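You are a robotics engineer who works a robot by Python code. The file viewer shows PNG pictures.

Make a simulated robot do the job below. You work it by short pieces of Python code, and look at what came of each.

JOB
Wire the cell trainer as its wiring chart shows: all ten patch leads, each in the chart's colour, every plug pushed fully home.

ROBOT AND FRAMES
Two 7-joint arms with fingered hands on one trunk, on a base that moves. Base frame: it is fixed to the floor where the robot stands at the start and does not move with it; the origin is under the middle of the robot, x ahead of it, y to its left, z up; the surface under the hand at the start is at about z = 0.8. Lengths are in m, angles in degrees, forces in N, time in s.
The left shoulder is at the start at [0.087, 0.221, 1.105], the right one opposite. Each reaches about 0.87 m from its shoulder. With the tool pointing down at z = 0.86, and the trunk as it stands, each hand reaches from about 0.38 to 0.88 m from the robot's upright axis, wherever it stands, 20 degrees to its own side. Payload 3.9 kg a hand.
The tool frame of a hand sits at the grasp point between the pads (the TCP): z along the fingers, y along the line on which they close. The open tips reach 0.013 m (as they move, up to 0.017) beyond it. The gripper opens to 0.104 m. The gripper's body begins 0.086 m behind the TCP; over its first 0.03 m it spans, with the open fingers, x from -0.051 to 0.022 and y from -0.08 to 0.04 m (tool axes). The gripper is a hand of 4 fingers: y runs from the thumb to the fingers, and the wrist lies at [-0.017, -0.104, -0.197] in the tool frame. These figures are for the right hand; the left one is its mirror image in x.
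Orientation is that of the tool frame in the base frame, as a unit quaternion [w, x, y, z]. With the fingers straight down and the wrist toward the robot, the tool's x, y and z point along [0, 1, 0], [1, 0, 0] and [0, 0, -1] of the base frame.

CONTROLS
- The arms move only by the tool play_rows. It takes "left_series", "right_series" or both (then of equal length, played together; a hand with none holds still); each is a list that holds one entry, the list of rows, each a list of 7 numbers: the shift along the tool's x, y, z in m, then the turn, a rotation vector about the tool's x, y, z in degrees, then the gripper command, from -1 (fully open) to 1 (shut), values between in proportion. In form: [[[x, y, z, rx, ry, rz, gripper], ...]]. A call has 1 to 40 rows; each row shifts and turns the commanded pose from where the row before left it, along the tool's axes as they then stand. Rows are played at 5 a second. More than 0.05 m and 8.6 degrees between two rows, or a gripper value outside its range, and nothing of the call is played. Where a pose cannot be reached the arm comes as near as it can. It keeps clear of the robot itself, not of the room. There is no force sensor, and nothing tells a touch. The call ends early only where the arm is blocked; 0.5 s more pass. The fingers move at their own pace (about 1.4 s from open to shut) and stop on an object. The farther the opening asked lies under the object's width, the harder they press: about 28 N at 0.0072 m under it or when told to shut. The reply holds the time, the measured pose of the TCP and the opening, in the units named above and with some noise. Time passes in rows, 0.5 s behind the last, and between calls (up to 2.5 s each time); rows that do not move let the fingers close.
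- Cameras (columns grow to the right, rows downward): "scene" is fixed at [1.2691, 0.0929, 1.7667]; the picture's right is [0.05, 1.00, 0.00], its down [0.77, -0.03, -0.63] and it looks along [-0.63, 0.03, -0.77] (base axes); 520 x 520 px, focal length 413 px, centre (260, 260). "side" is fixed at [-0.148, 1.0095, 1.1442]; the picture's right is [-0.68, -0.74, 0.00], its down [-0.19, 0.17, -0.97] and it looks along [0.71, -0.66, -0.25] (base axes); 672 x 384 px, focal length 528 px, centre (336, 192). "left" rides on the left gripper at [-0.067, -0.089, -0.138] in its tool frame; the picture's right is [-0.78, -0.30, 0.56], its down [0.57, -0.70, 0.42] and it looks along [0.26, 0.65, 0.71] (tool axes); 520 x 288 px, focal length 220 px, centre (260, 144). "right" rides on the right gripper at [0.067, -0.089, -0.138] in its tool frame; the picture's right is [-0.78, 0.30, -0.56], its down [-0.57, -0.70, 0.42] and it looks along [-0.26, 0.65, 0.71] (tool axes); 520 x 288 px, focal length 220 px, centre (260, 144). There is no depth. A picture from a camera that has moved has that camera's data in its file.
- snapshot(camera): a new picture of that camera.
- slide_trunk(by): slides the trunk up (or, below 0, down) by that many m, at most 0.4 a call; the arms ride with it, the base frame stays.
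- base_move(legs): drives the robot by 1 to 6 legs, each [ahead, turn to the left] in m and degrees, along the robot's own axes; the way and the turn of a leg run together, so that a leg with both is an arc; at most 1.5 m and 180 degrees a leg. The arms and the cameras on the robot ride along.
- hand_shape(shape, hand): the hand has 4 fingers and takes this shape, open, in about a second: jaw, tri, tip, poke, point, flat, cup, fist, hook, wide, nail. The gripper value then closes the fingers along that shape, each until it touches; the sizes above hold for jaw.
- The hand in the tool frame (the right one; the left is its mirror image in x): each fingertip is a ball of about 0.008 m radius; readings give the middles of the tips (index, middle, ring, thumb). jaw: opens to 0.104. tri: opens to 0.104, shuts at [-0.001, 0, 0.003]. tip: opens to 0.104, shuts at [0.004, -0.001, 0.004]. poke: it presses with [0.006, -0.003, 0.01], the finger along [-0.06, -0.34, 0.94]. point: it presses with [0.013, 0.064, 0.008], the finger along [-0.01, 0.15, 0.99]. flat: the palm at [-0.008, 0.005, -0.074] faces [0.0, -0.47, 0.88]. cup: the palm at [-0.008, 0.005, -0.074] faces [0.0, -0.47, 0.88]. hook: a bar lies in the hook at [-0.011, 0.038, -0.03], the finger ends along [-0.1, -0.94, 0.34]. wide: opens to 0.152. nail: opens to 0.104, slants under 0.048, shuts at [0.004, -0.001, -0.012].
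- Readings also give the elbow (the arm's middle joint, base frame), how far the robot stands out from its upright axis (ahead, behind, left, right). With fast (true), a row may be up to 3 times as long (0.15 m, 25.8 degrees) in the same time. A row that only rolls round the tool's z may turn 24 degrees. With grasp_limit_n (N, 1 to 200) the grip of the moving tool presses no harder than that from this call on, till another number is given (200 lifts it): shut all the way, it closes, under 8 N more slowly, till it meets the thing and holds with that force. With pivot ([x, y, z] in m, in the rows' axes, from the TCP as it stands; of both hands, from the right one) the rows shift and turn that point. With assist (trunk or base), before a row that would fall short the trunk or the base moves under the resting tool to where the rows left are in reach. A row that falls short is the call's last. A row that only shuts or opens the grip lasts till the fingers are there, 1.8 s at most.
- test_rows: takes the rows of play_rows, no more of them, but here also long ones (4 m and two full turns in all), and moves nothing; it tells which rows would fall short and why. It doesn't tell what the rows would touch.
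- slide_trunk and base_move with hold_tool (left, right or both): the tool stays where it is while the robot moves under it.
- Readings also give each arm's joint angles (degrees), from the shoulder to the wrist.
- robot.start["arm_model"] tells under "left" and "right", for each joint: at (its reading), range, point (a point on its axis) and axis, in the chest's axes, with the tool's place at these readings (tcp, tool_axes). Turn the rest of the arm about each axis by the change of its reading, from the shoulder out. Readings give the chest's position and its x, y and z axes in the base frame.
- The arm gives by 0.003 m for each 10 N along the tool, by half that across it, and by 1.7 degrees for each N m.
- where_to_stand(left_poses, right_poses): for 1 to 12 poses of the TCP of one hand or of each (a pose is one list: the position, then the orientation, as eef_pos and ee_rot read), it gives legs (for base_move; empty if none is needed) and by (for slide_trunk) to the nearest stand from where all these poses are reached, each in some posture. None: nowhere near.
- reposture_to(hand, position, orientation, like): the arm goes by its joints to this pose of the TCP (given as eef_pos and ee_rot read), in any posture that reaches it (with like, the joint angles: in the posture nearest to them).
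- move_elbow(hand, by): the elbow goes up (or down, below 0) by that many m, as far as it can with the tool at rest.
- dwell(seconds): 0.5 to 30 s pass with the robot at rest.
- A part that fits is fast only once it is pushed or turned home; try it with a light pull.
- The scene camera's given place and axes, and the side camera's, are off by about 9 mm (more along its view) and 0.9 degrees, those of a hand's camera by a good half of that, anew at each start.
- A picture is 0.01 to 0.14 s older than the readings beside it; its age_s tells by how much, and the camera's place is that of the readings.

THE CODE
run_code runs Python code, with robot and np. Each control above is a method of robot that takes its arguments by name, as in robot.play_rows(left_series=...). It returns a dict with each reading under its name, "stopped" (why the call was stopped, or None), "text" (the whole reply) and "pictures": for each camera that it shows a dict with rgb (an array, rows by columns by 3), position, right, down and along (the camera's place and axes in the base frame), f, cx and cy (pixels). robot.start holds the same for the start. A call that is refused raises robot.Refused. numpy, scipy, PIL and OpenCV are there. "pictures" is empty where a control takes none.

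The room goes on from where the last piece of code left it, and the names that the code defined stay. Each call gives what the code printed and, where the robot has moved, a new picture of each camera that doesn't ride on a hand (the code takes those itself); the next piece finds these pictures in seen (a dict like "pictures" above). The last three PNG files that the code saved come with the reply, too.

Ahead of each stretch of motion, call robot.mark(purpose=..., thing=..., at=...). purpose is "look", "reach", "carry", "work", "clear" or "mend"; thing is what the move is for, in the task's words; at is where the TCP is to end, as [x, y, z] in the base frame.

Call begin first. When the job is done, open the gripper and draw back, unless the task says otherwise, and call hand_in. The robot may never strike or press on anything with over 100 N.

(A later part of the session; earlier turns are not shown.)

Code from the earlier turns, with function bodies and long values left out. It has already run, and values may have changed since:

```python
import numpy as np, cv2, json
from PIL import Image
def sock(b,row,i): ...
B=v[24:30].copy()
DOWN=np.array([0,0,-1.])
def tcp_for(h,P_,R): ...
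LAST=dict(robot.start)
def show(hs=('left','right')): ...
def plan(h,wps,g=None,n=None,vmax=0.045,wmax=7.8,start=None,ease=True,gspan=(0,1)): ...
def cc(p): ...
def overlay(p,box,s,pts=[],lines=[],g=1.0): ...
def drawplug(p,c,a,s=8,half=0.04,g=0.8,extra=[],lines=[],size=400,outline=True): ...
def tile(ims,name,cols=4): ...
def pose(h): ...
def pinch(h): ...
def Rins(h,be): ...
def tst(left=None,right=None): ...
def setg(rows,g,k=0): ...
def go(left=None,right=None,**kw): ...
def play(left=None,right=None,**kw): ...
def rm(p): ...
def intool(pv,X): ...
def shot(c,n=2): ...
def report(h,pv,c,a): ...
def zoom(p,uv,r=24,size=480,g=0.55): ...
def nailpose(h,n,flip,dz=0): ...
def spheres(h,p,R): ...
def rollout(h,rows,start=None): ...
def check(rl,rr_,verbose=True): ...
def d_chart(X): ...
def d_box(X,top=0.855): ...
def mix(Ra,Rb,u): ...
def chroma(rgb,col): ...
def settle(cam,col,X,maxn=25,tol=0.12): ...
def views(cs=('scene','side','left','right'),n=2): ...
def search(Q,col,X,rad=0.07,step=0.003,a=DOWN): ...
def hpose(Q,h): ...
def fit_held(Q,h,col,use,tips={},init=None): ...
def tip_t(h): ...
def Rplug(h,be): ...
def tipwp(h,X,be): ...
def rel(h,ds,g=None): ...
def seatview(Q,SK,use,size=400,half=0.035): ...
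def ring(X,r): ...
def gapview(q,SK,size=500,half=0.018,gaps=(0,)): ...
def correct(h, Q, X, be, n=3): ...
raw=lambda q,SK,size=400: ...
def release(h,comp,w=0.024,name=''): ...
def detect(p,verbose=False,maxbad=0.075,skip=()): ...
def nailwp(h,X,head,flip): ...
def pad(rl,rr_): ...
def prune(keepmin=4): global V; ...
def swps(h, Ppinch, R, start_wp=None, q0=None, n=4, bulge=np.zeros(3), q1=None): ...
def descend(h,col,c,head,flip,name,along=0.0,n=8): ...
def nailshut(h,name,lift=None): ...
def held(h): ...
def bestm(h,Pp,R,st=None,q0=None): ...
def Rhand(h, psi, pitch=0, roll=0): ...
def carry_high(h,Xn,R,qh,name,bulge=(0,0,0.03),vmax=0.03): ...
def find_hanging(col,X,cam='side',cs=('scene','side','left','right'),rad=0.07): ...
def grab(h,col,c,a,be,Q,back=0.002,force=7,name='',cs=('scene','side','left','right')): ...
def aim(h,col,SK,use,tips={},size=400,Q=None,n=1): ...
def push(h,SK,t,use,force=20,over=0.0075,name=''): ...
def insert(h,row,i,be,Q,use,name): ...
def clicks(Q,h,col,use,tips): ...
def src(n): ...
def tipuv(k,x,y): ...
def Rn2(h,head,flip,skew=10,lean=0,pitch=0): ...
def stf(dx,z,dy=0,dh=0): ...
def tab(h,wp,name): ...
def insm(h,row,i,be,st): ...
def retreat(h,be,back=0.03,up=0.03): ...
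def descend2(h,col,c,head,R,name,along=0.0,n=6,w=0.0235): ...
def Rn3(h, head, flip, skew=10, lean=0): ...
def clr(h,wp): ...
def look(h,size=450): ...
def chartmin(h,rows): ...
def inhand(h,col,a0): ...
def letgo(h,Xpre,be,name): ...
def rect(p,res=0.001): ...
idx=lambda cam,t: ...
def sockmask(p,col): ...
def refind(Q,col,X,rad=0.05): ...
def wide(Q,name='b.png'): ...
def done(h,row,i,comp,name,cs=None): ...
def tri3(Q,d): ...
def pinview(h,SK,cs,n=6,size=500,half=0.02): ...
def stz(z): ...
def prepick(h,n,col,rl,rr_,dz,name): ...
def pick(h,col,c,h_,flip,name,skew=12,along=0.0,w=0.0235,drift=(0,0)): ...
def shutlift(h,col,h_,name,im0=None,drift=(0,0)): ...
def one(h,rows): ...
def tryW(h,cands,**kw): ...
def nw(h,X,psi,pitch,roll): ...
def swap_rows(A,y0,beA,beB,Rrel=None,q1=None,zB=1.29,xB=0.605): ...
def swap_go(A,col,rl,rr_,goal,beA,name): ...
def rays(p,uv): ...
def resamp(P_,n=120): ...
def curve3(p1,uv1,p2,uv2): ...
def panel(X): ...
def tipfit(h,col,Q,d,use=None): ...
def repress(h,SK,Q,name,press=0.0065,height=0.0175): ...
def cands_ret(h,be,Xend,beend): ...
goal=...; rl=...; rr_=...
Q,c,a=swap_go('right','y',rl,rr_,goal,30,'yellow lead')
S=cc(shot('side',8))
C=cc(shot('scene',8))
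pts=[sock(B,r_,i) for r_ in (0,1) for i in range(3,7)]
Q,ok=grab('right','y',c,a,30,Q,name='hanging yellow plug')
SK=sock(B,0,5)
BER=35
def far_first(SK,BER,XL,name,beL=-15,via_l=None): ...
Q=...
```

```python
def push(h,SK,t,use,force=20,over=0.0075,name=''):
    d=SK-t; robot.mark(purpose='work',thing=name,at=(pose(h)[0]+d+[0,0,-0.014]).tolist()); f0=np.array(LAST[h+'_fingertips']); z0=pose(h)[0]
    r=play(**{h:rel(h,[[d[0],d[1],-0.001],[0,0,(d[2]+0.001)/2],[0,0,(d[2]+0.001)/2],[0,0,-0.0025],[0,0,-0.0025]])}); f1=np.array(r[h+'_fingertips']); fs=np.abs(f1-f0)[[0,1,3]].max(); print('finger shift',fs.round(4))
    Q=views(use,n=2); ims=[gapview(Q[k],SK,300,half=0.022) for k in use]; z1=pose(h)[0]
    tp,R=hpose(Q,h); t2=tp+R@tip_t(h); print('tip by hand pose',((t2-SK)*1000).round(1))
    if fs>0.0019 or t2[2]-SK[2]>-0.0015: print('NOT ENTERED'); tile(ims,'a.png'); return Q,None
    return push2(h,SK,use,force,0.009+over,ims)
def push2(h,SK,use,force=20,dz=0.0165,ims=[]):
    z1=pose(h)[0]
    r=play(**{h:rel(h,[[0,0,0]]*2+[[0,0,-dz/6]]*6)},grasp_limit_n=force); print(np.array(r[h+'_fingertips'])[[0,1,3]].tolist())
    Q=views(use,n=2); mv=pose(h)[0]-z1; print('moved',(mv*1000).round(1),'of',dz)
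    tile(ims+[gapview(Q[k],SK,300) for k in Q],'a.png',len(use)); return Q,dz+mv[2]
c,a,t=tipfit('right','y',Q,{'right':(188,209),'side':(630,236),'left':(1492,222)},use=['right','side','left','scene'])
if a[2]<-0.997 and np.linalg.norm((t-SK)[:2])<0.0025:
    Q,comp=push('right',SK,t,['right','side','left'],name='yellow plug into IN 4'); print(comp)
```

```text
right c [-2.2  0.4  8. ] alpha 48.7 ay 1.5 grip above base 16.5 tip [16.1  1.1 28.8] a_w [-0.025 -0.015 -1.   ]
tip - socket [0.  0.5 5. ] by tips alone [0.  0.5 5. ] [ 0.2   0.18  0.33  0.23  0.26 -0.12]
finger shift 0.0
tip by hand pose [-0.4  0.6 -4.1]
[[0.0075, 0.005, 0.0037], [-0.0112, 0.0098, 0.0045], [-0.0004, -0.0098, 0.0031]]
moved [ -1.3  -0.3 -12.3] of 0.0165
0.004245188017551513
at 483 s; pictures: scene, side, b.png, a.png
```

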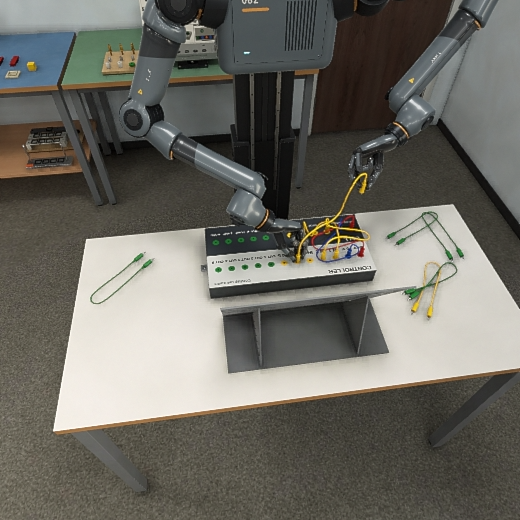

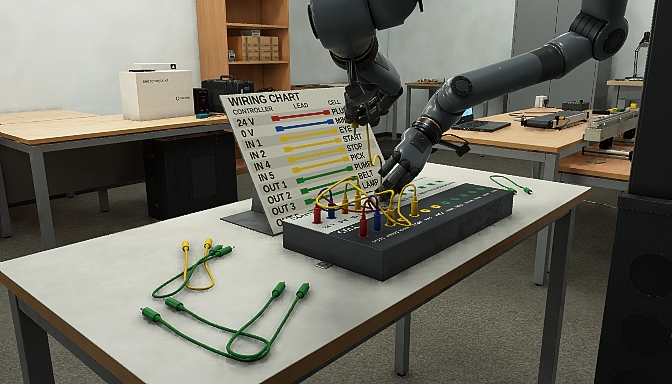

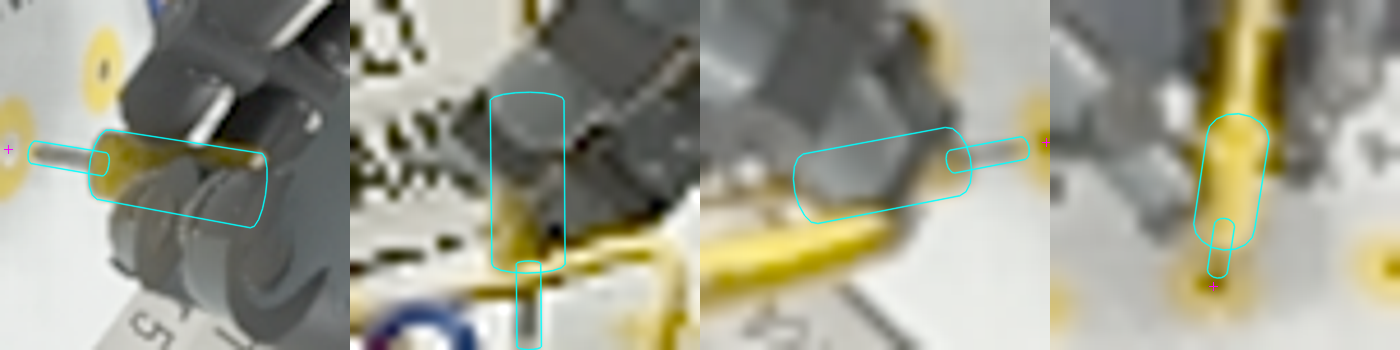

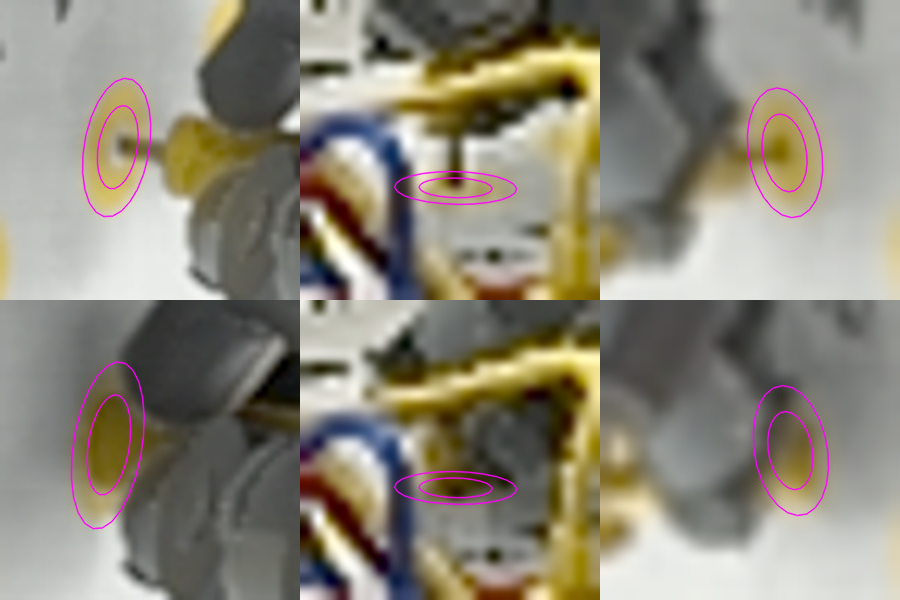

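```python
Q=done('right',0,5,comp,'yellow plug in IN 4',cs=('right','left')); Image.open('a.png').save('c.png')
def PP(x,i,z):
    u=sock(B,0,0)-sock(B,1,0); u/=np.linalg.norm(u); return sock(B,1,0)+u*x/1000+(sock(B,1,1)-sock(B,1,0))*i+[0,0,z/1000]
SK=sock(B,1,3); BEL=5
wr=retreat('right',35,back=0.025)+[(np.array([0.54,0.15,1.02]),Rins('right',42)),(np.array([0.56,0.11,1.0]),Rins('right',55))]
wl=[tipwp('left',PP(-25,1.6,125),-5),tipwp('left',PP(-28,2.6,70),BEL),tipwp('left',PP(-17,2.7,30),BEL),tipwp('left',PP(-14,2.7,9),BEL)]
rr_=plan('right',wr,vmax=0.03); rl=[[0,0,0,0,0,0,1.0]]*3+plan('left',wl,vmax=0.018); rl,rr_=pad(rl,rr_); hh,env,dd=check(rl,rr_); print(tst(rl,rr_))
```

```text
rose [-1.   1.1  0.4] 0.0262
rows 17 hand-hand min 0.093 env min 0.009 tcp dist 0.222..0.281 end 0.280
ok
at 484 s; pictures: scene, side, a.png, c.png
```

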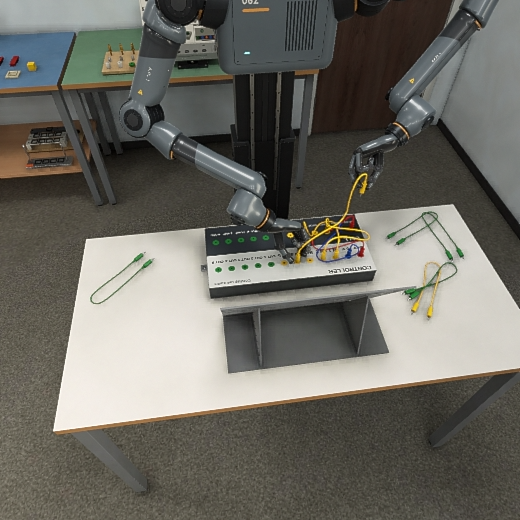

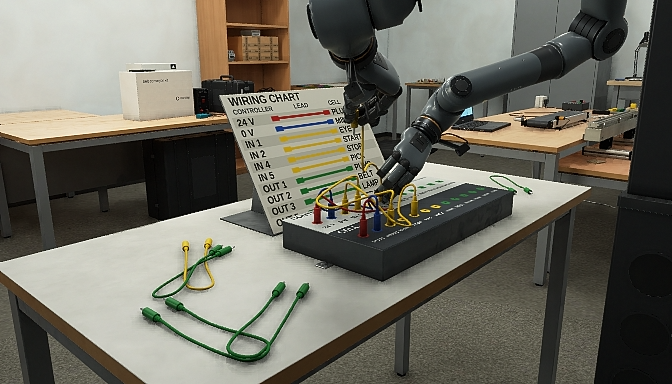

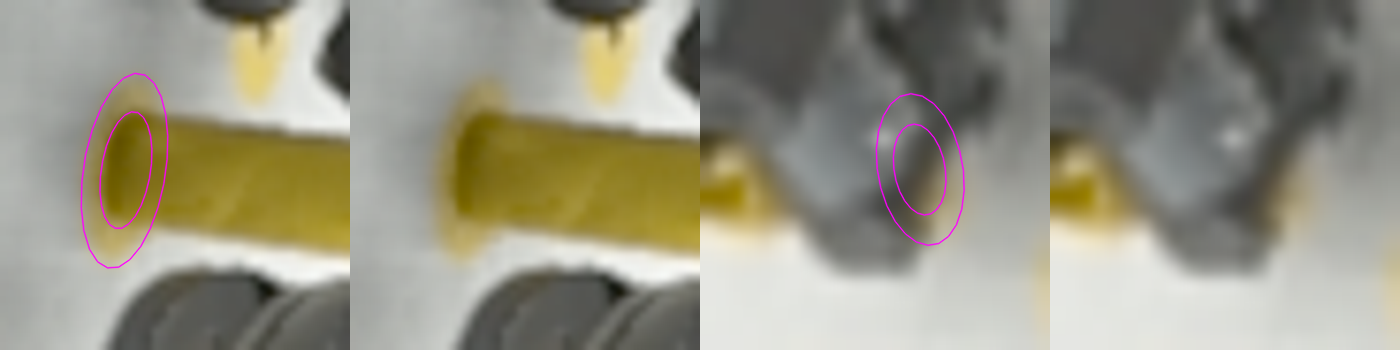

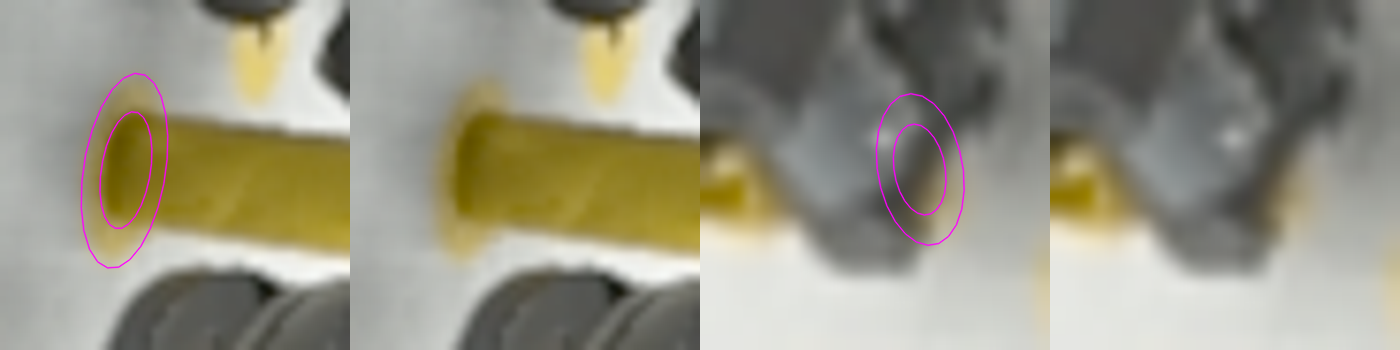

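```python
robot.mark(purpose='carry',thing='yellow plug to STOP (right hand draws back)',at=tcp_for('left',*wl[-1]).tolist())
r=go(rl,rr_); show(); print(LAST['left_fingertips']); Q=pinview('left',SK,('left','right','side','scene'),n=3,size=420,half=0.035); wide(Q)
```

```text
t 490.3 stand [0.1464 0.1718 5.5778 1.4413]
left pinch [0.4032 0.3113 0.8926] a [-0.094  0.022 -0.995] n [ 0.992  0.085 -0.092] w 0.0041 q [-35.  42. -47. 110. -17.  -4. -39.]
right pinch [0.5629 0.1104 0.9996] a [-0.005 -0.    -1.   ] n [ 0.57   0.821 -0.003] w 0.0239 q [  10.   60.  -42.  114.  108.  -50. -140.]
[[-0.0077, 0.008, 0.0049], [0.0104, 0.0072, 0.0044], [0.0301, -0.0057, -0.0633], [-0.0005, -0.0127, 0.0033]]
at 490 s; pictures: scene, side, a.png, b.png
```

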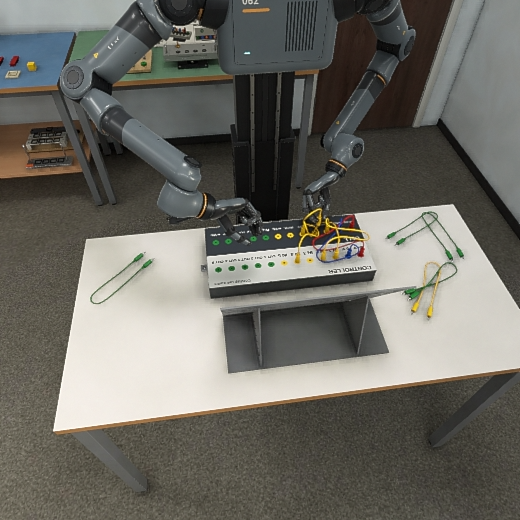

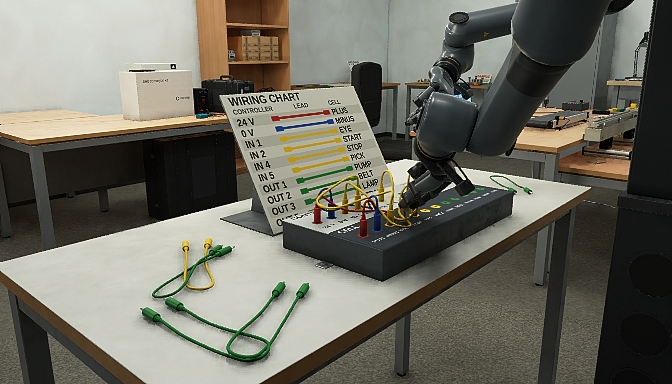

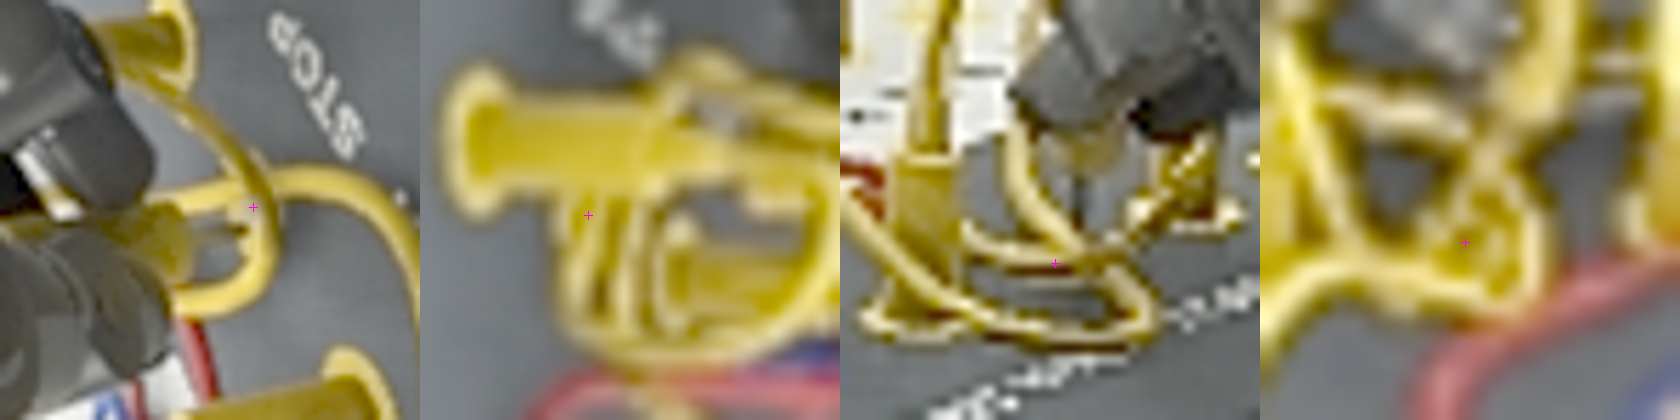

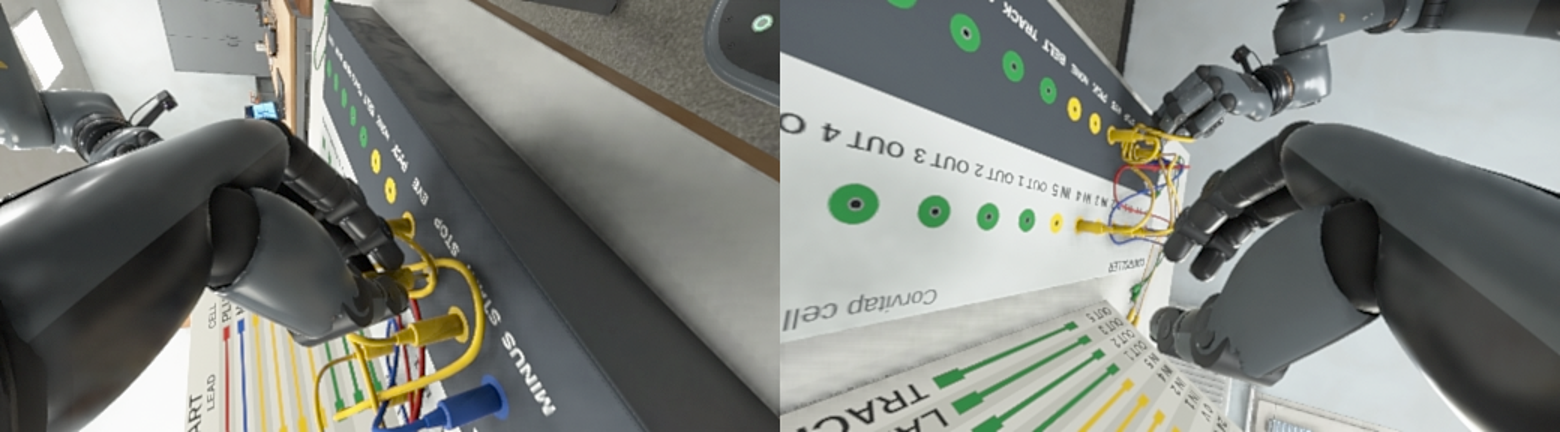

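```python
Q=views(n=6); ims=[]; aim.box={}
for k in ('left','side','scene'):
    ims.append(drawplug(Q[k],SK+[-0.005,0,0.012],DOWN,half=0.04,g=0.5,size=640,outline=False,extra=[SK],lines=[ring(SK,0.008)])); aim.box[k]=(drawplug.box,drawplug.s,640*(len(ims)-1))
tile(ims,'a.png')
```

```text
at 490 s; pictures: a.png
```

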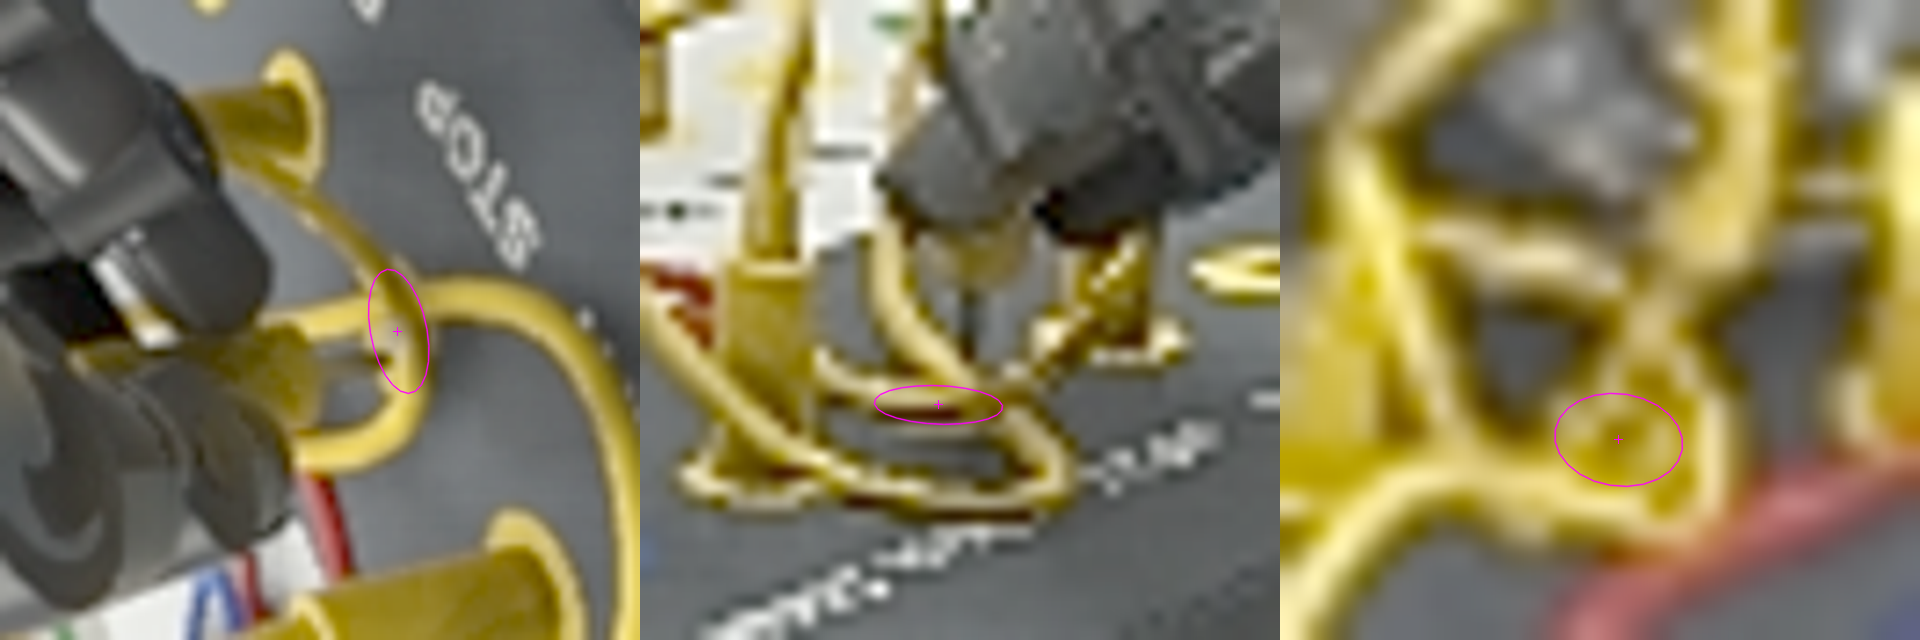

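```python
tu=lambda k,L:np.array([tipuv(k,*u) for u in L])
Y=curve3(Q['left'],tu('left',[(220,160),(300,195),(360,250),(405,310),(418,370),(400,430),(350,455),(300,455)]),Q['side'],tu('side',[(1135,235),(1085,310),(1030,375),(970,398),(900,398),(850,385),(820,358)]))
print('new');print(np.c_[panel(Y[::10,:3]),(Y[::10,3]*1000).round(1)])
Y=curve3(Q['left'],tu('left',[(290,325),(360,312),(450,297),(530,310),(585,370),(620,470),(630,560)]),Q['side'],tu('side',[(890,290),(930,350),(1000,410),(1055,460),(1040,495),(960,503),(850,480)]))
print('old');print(np.c_[panel(Y[::10,:3]),(Y[::10,3]*1000).round(1)])
c,a,t=tipfit('left','y',Q,{'left':(392,360),'side':(967,366)},use=['left','side']); print(panel(t[None]))
```

```text
new
[[-15.3   3.5  20.8   0.2]
 [-13.7   3.5  16.5   0.2]
 [-11.3   3.5  12.6   0.1]
 [ -9.7   3.4   9.2   0. ]
 [-10.6   3.3   7.4   0.1]
 [-12.9   3.1   7.1   0.1]
 [-12.6   3.    5.5   0.3]
 [-12.    2.8   5.2   0.2]
 [-10.8   2.7   5.8   0. ]
 [ -6.7   2.7   5.3   0. ]
 [ -1.3   2.7   4.2   0.1]
 [  3.7   2.7   4.2   0. ]
 [  8.9   2.7   5.3   0.2]
 [ 13.5   2.8   8.1   2.8]
 [ 17.4   2.9  11.5   7.7]]
old
[[ 16.5   3.4   5.4   2.6]
 [ 12.5   3.3   4.8   0. ]
 [  5.6   3.2   3.4   0.1]
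 [ -2.6   3.1   3.    0.1]
 [-11.2   2.9   2.5   0.1]
 [-21.2   2.7   3.4   0.2]
 [-28.8   2.6   3.7   0.1]
 [-29.8   2.5   0.8   0.1]
 [-32.7   2.3   1.7   0.1]
 [-34.8   2.1   3.3   0.1]
 [-35.1   2.    4.4   0. ]
 [-33.3   1.9   4.6   0.2]
 [-31.8   1.8   5.4   0. ]
 [-29.8   1.7   6.2   0.1]
 [-25.1   1.8   3.    3.4]]
left c [ 1.6 -2.6  4.8] alpha 54.1 ay 5.6 grip above base 13.6 tip [-14.6   0.1  27.2] a_w [ 0.124 -0.058 -0.991]
tip - socket [-12.4   9.9   9.4] by tips alone [-13.1  10.3   9.9] [-0.11  0.06  0.11  0.24]
[[-11.4   2.7   9.4]]
at 490 s; pictures: b.png
```

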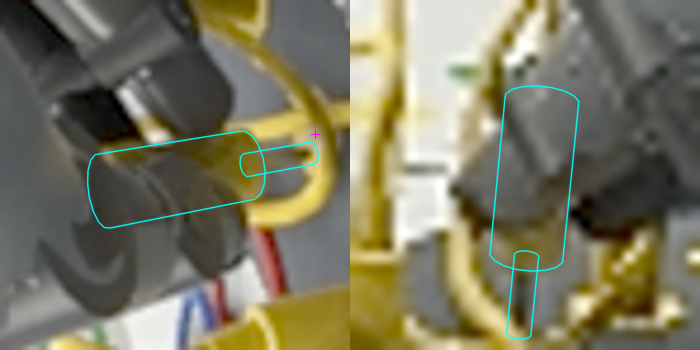

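```python
wl=[tipwp('left',PP(-10,2.8,45),BEL),tipwp('left',PP(5,2.9,72),BEL),tipwp('left',PP(38,2.95,62),BEL),tipwp('left',PP(38,2.95,32),BEL),tipwp('left',PP(22,2.9,18),BEL),tipwp('left',PP(6,2.85,7),BEL)]
rl=plan('left',wl,vmax=0.016); check(rl,None)
robot.mark(purpose='mend',thing='lay the yellow slack clear of STOP',at=tcp_for('left',*wl[-1]).tolist())
r=go(left=rl); print(LAST['left_fingertips'])
def bigview(SK,cs=('left','side','scene'),half=0.04,n=5,size=640):
    Q=views(n=n); ims=[]; aim.box={}
    for k in cs:
        ims.append(drawplug(Q[k],SK+[0.005,0,0.012],DOWN,half=half,g=0.5,size=size,outline=False,extra=[SK],lines=[ring(SK,0.008)])); aim.box[k]=(drawplug.box,drawplug.s,size*(len(ims)-1))
    tile(ims,'a.png'); return Q
Q=bigview(SK)
```

```text
rows 13 hand-hand min 0.105 env min 0.017 tcp dist 0.234..0.278 end 0.268
[[-0.0067, 0.0064, 0.0044], [0.0104, 0.0072, 0.0044], [0.0301, -0.0057, -0.0633], [-0.0005, -0.0127, 0.0033]]
at 493 s; pictures: scene, side, a.png
```

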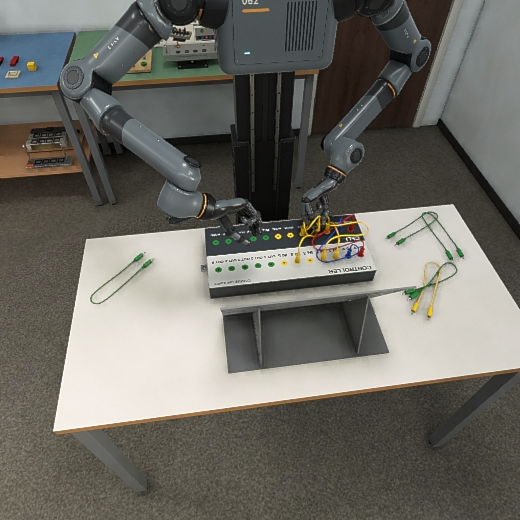

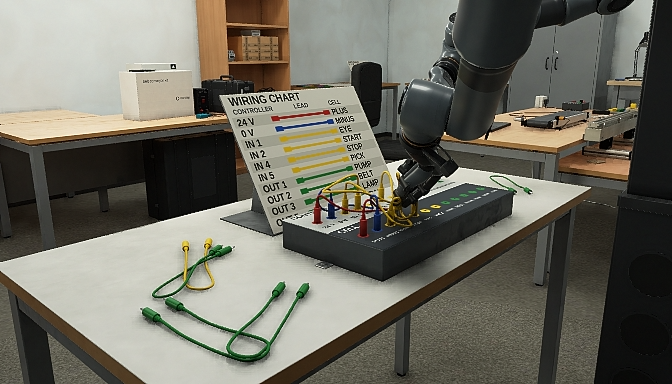

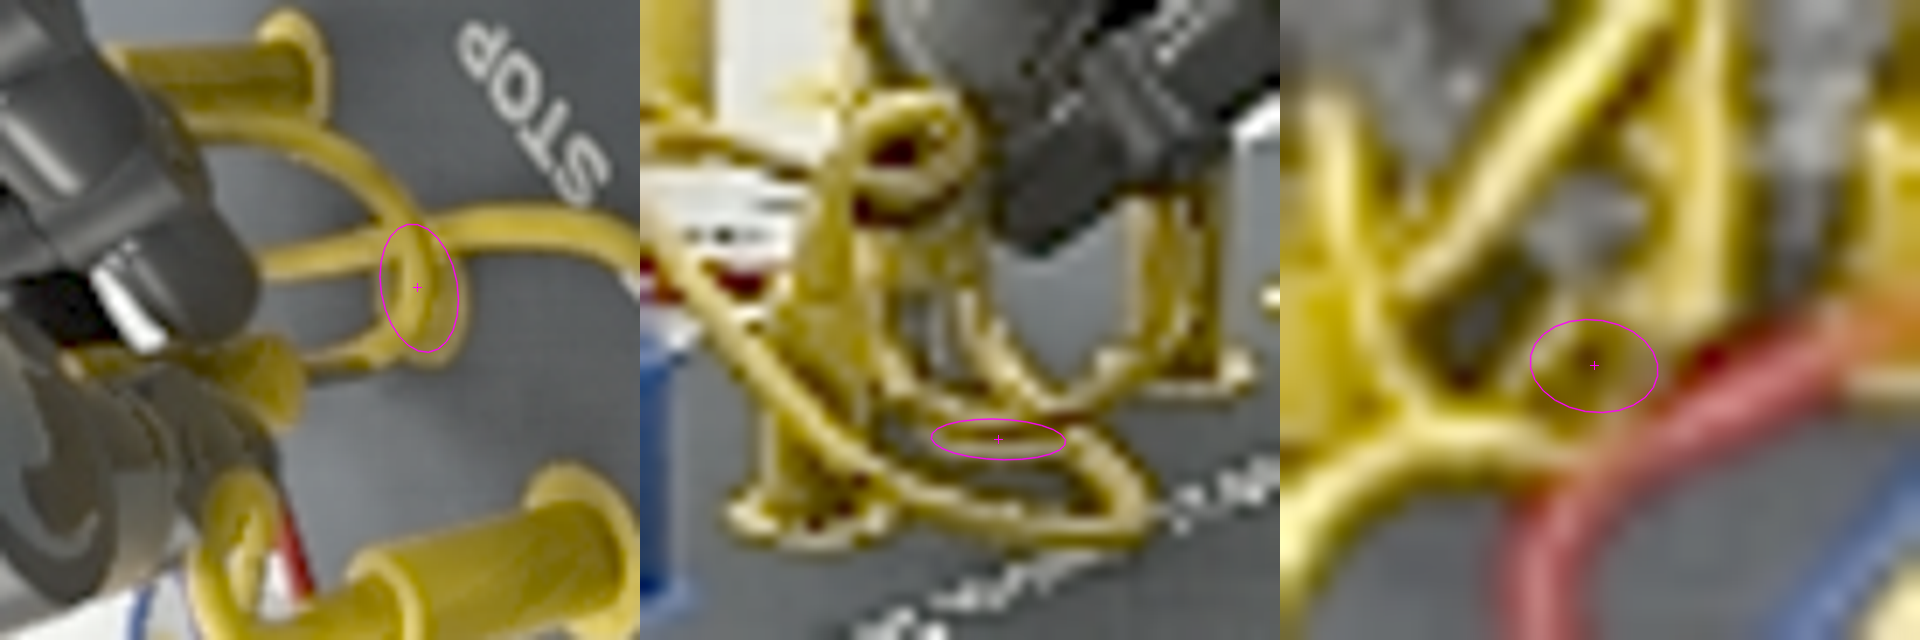

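```python
X=PP(40,3.6,40)
tile([drawplug(Q[k],X,DOWN,half=0.10,g=0.6,size=800,outline=False,extra=[SK]) for k in ('scene','side','right')],'a.png',2)
```

```text
at 493 s; pictures: a.png
```

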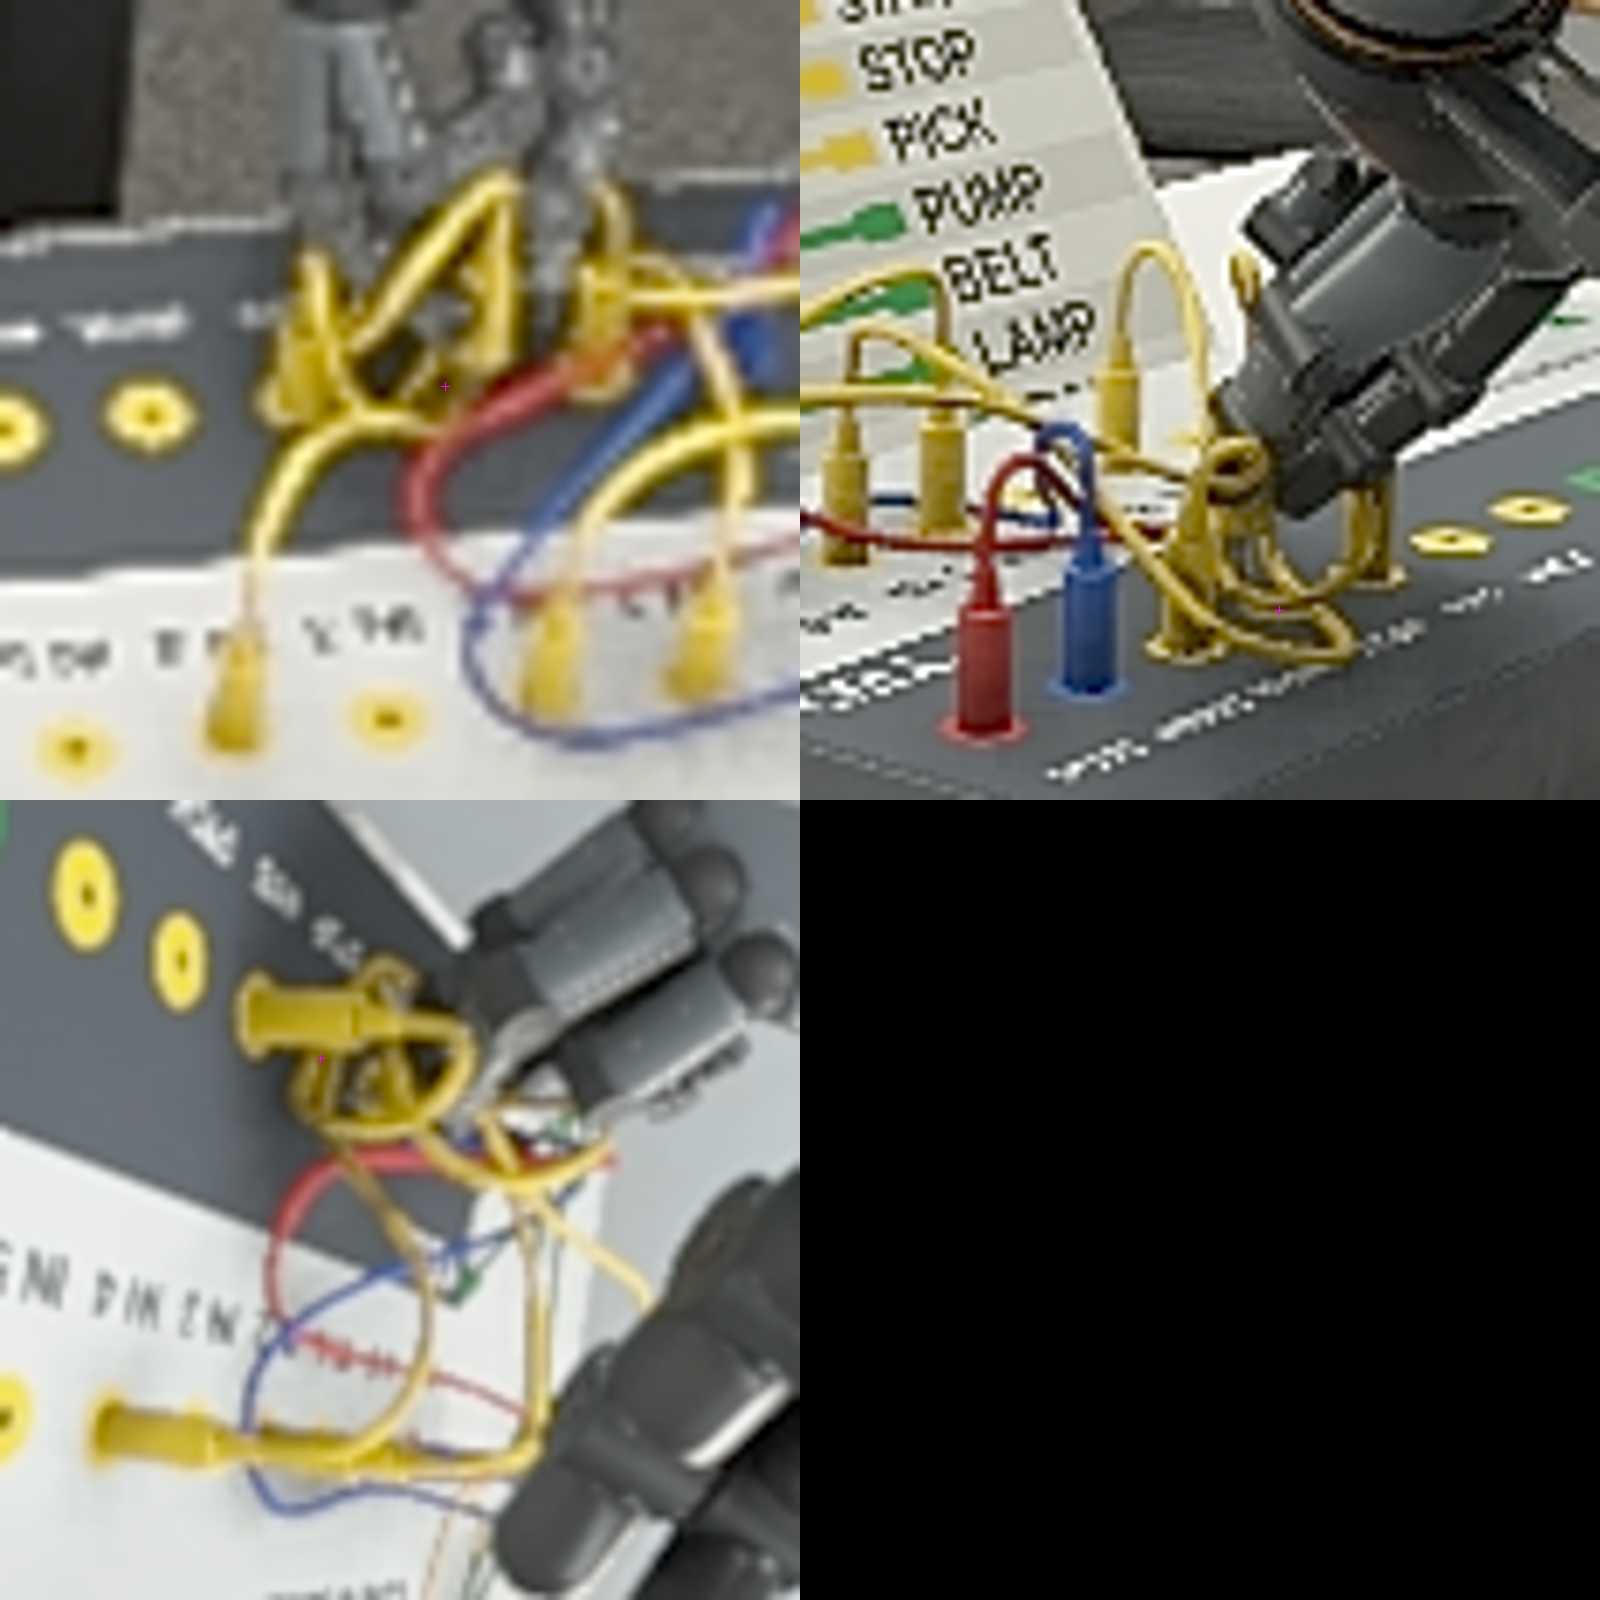

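```python
wl=[tipwp('left',PP(0,2.95,50),BEL),tipwp('left',PP(0,3.2,128),BEL),tipwp('left',PP(38,4.5,125),BEL),tipwp('left',PP(42,4.5,62),BEL)]
rl=plan('left',wl,vmax=0.025); check(rl,None)
robot.mark(purpose='mend',thing='lift the yellow slack over the EYE cord',at=tcp_for('left',*wl[-1]).tolist())
r=go(left=rl); print(LAST['left_fingertips'])
Q=views(n=3); X=PP(40,3.8,45)
tile([drawplug(Q[k],X,DOWN,half=0.10,g=0.6,size=600,outline=False,extra=[SK]) for k in ('scene','side','right','left')],'a.png',2)
```

```text
rows 12 hand-hand min 0.050 env min 0.031 tcp dist 0.173..0.263 end 0.181
[[-0.0067, 0.0064, 0.0044], [0.0104, 0.0072, 0.0044], [0.0301, -0.0057, -0.0633], [-0.0005, -0.0127, 0.0033]]
at 496 s; pictures: scene, side, a.png
```

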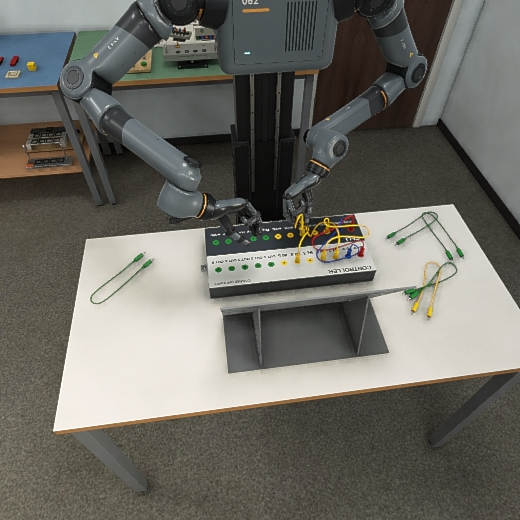

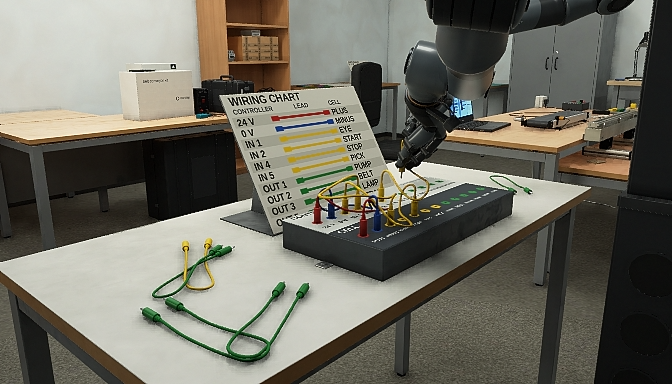

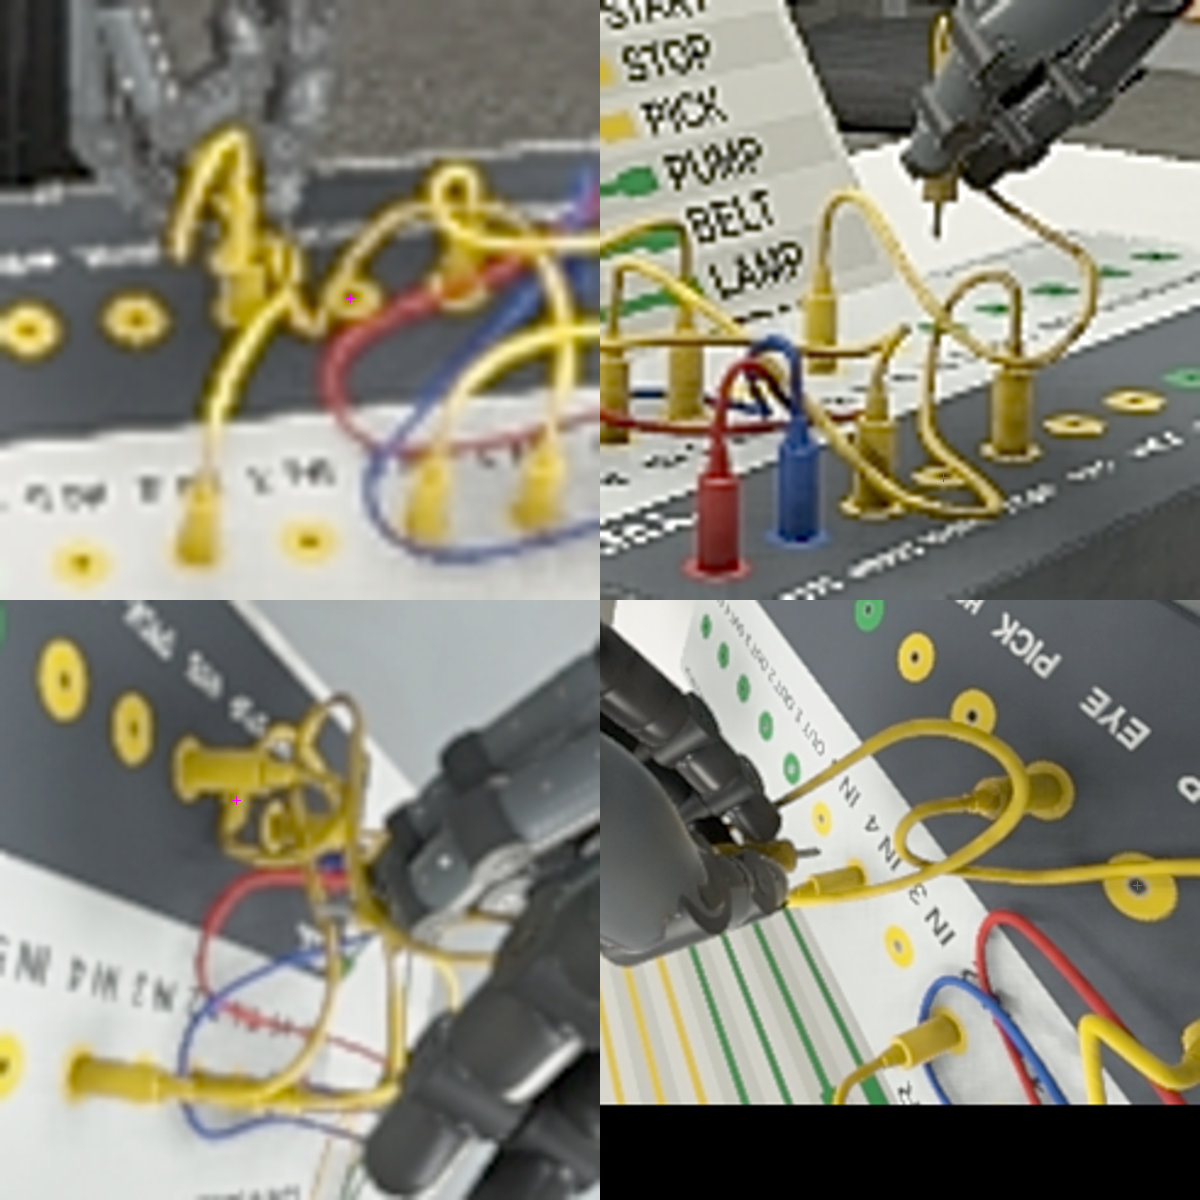

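```python
wl=[tipwp('left',PP(36,3.6,52),BEL),tipwp('left',PP(14,3.05,36),BEL),tipwp('left',PP(3,2.92,9),BEL)]
rl=plan('left',wl,vmax=0.015); check(rl,None)
robot.mark(purpose='carry',thing='yellow plug to STOP',at=tcp_for('left',*wl[-1]).tolist())
r=go(left=rl); print(LAST['left_fingertips'])
Q=bigview(SK); X=PP(30,3.8,35)
tile([drawplug(Q[k],X,DOWN,half=0.09,g=0.6,size=500,outline=False,extra=[SK]) for k in ('scene','side','right')],'b.png')
```

```text
rows 9 hand-hand min 0.058 env min 0.019 tcp dist 0.186..0.266 end 0.266
[[-0.0067, 0.0064, 0.0044], [0.0104, 0.0072, 0.0044], [0.0301, -0.0057, -0.0633], [-0.0005, -0.0127, 0.0033]]
at 498 s; pictures: scene, side, a.png, b.png
```

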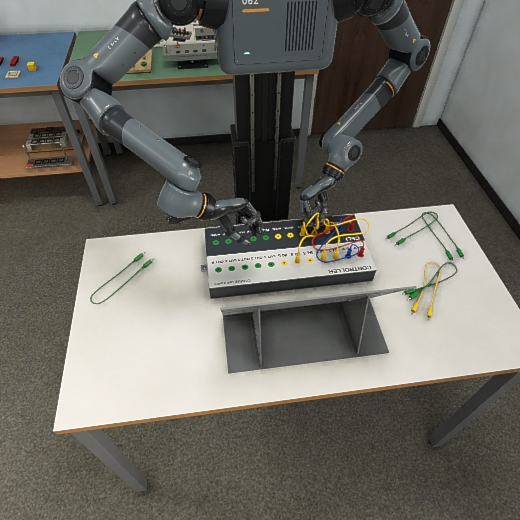

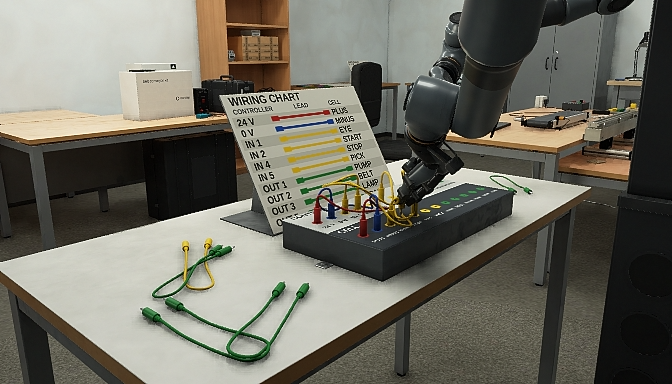

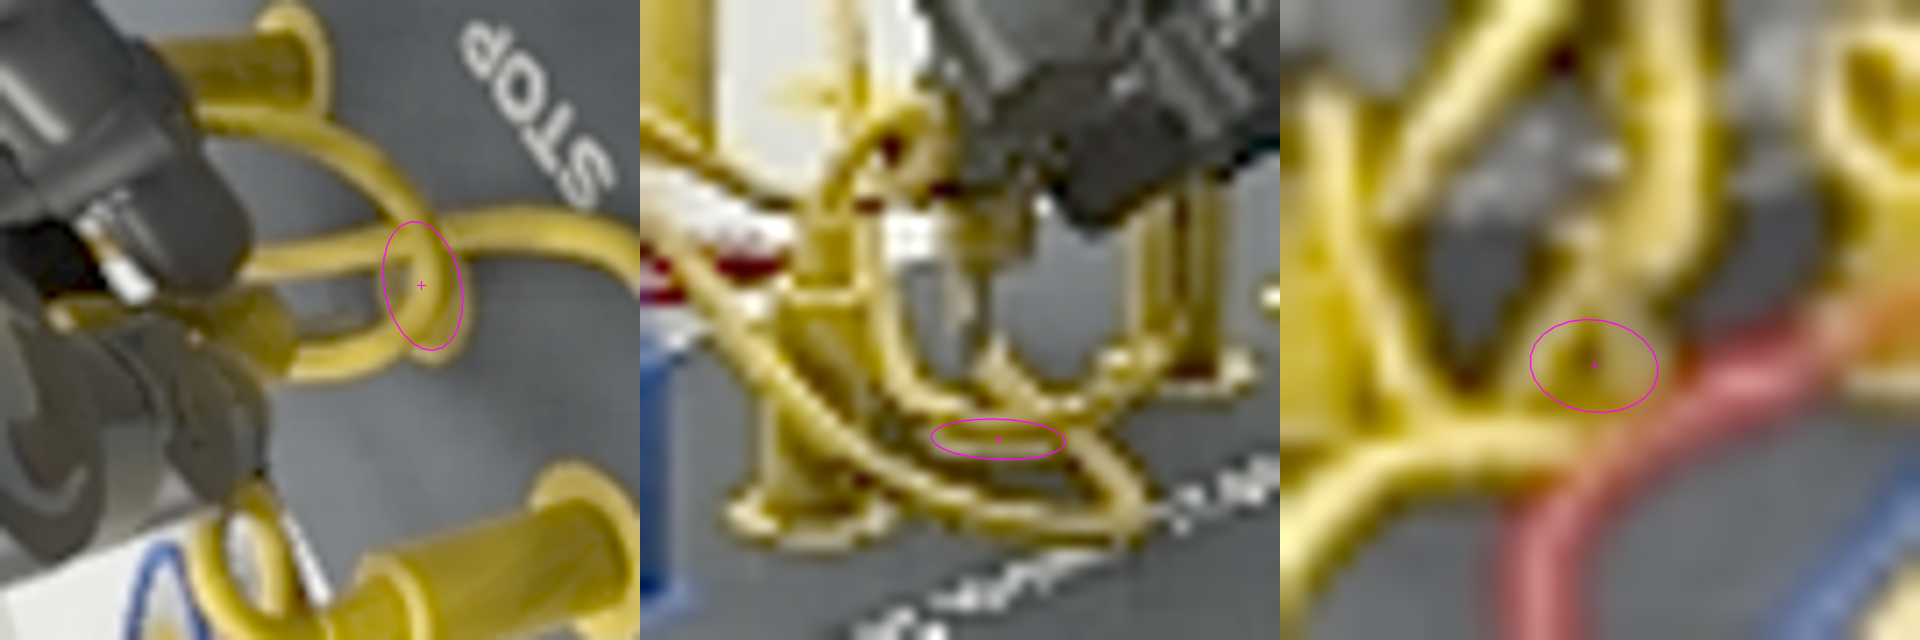

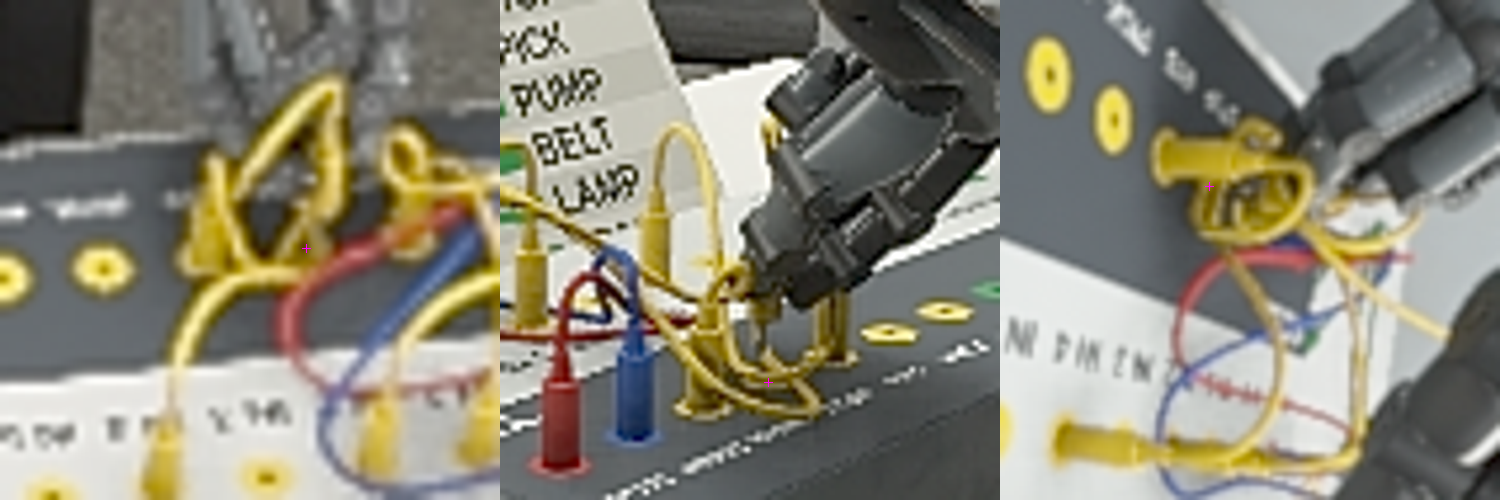

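```python
tp,R=hpose(Q,'left'); print(panel((tp+R@tip_t('left'))[None]),(tp+R@tip_t('left')-SK)*1000)
Q=views(('left','side','right'),n=8); ims=[]; aim.box={}
tp,R=hpose(Q,'left'); t=tp+R@tip_t('left'); print((t-SK)*1000,len(Q['left']['src']['socks']))
for k in Q:
    ims.append(drawplug(Q[k],SK+[0,0,0.012],DOWN,half=0.02,g=0.5,size=560,outline=False,extra=[SK,t])); aim.box[k]=(drawplug.box,drawplug.s,560*(len(ims)-1))
tile(ims,'a.png')
```

```text
[[0.  2.9 9.7]] [-0.252   2.9032  9.7407]
[-0.259  2.905  9.737] 7
at 498 s; pictures: a.png
```

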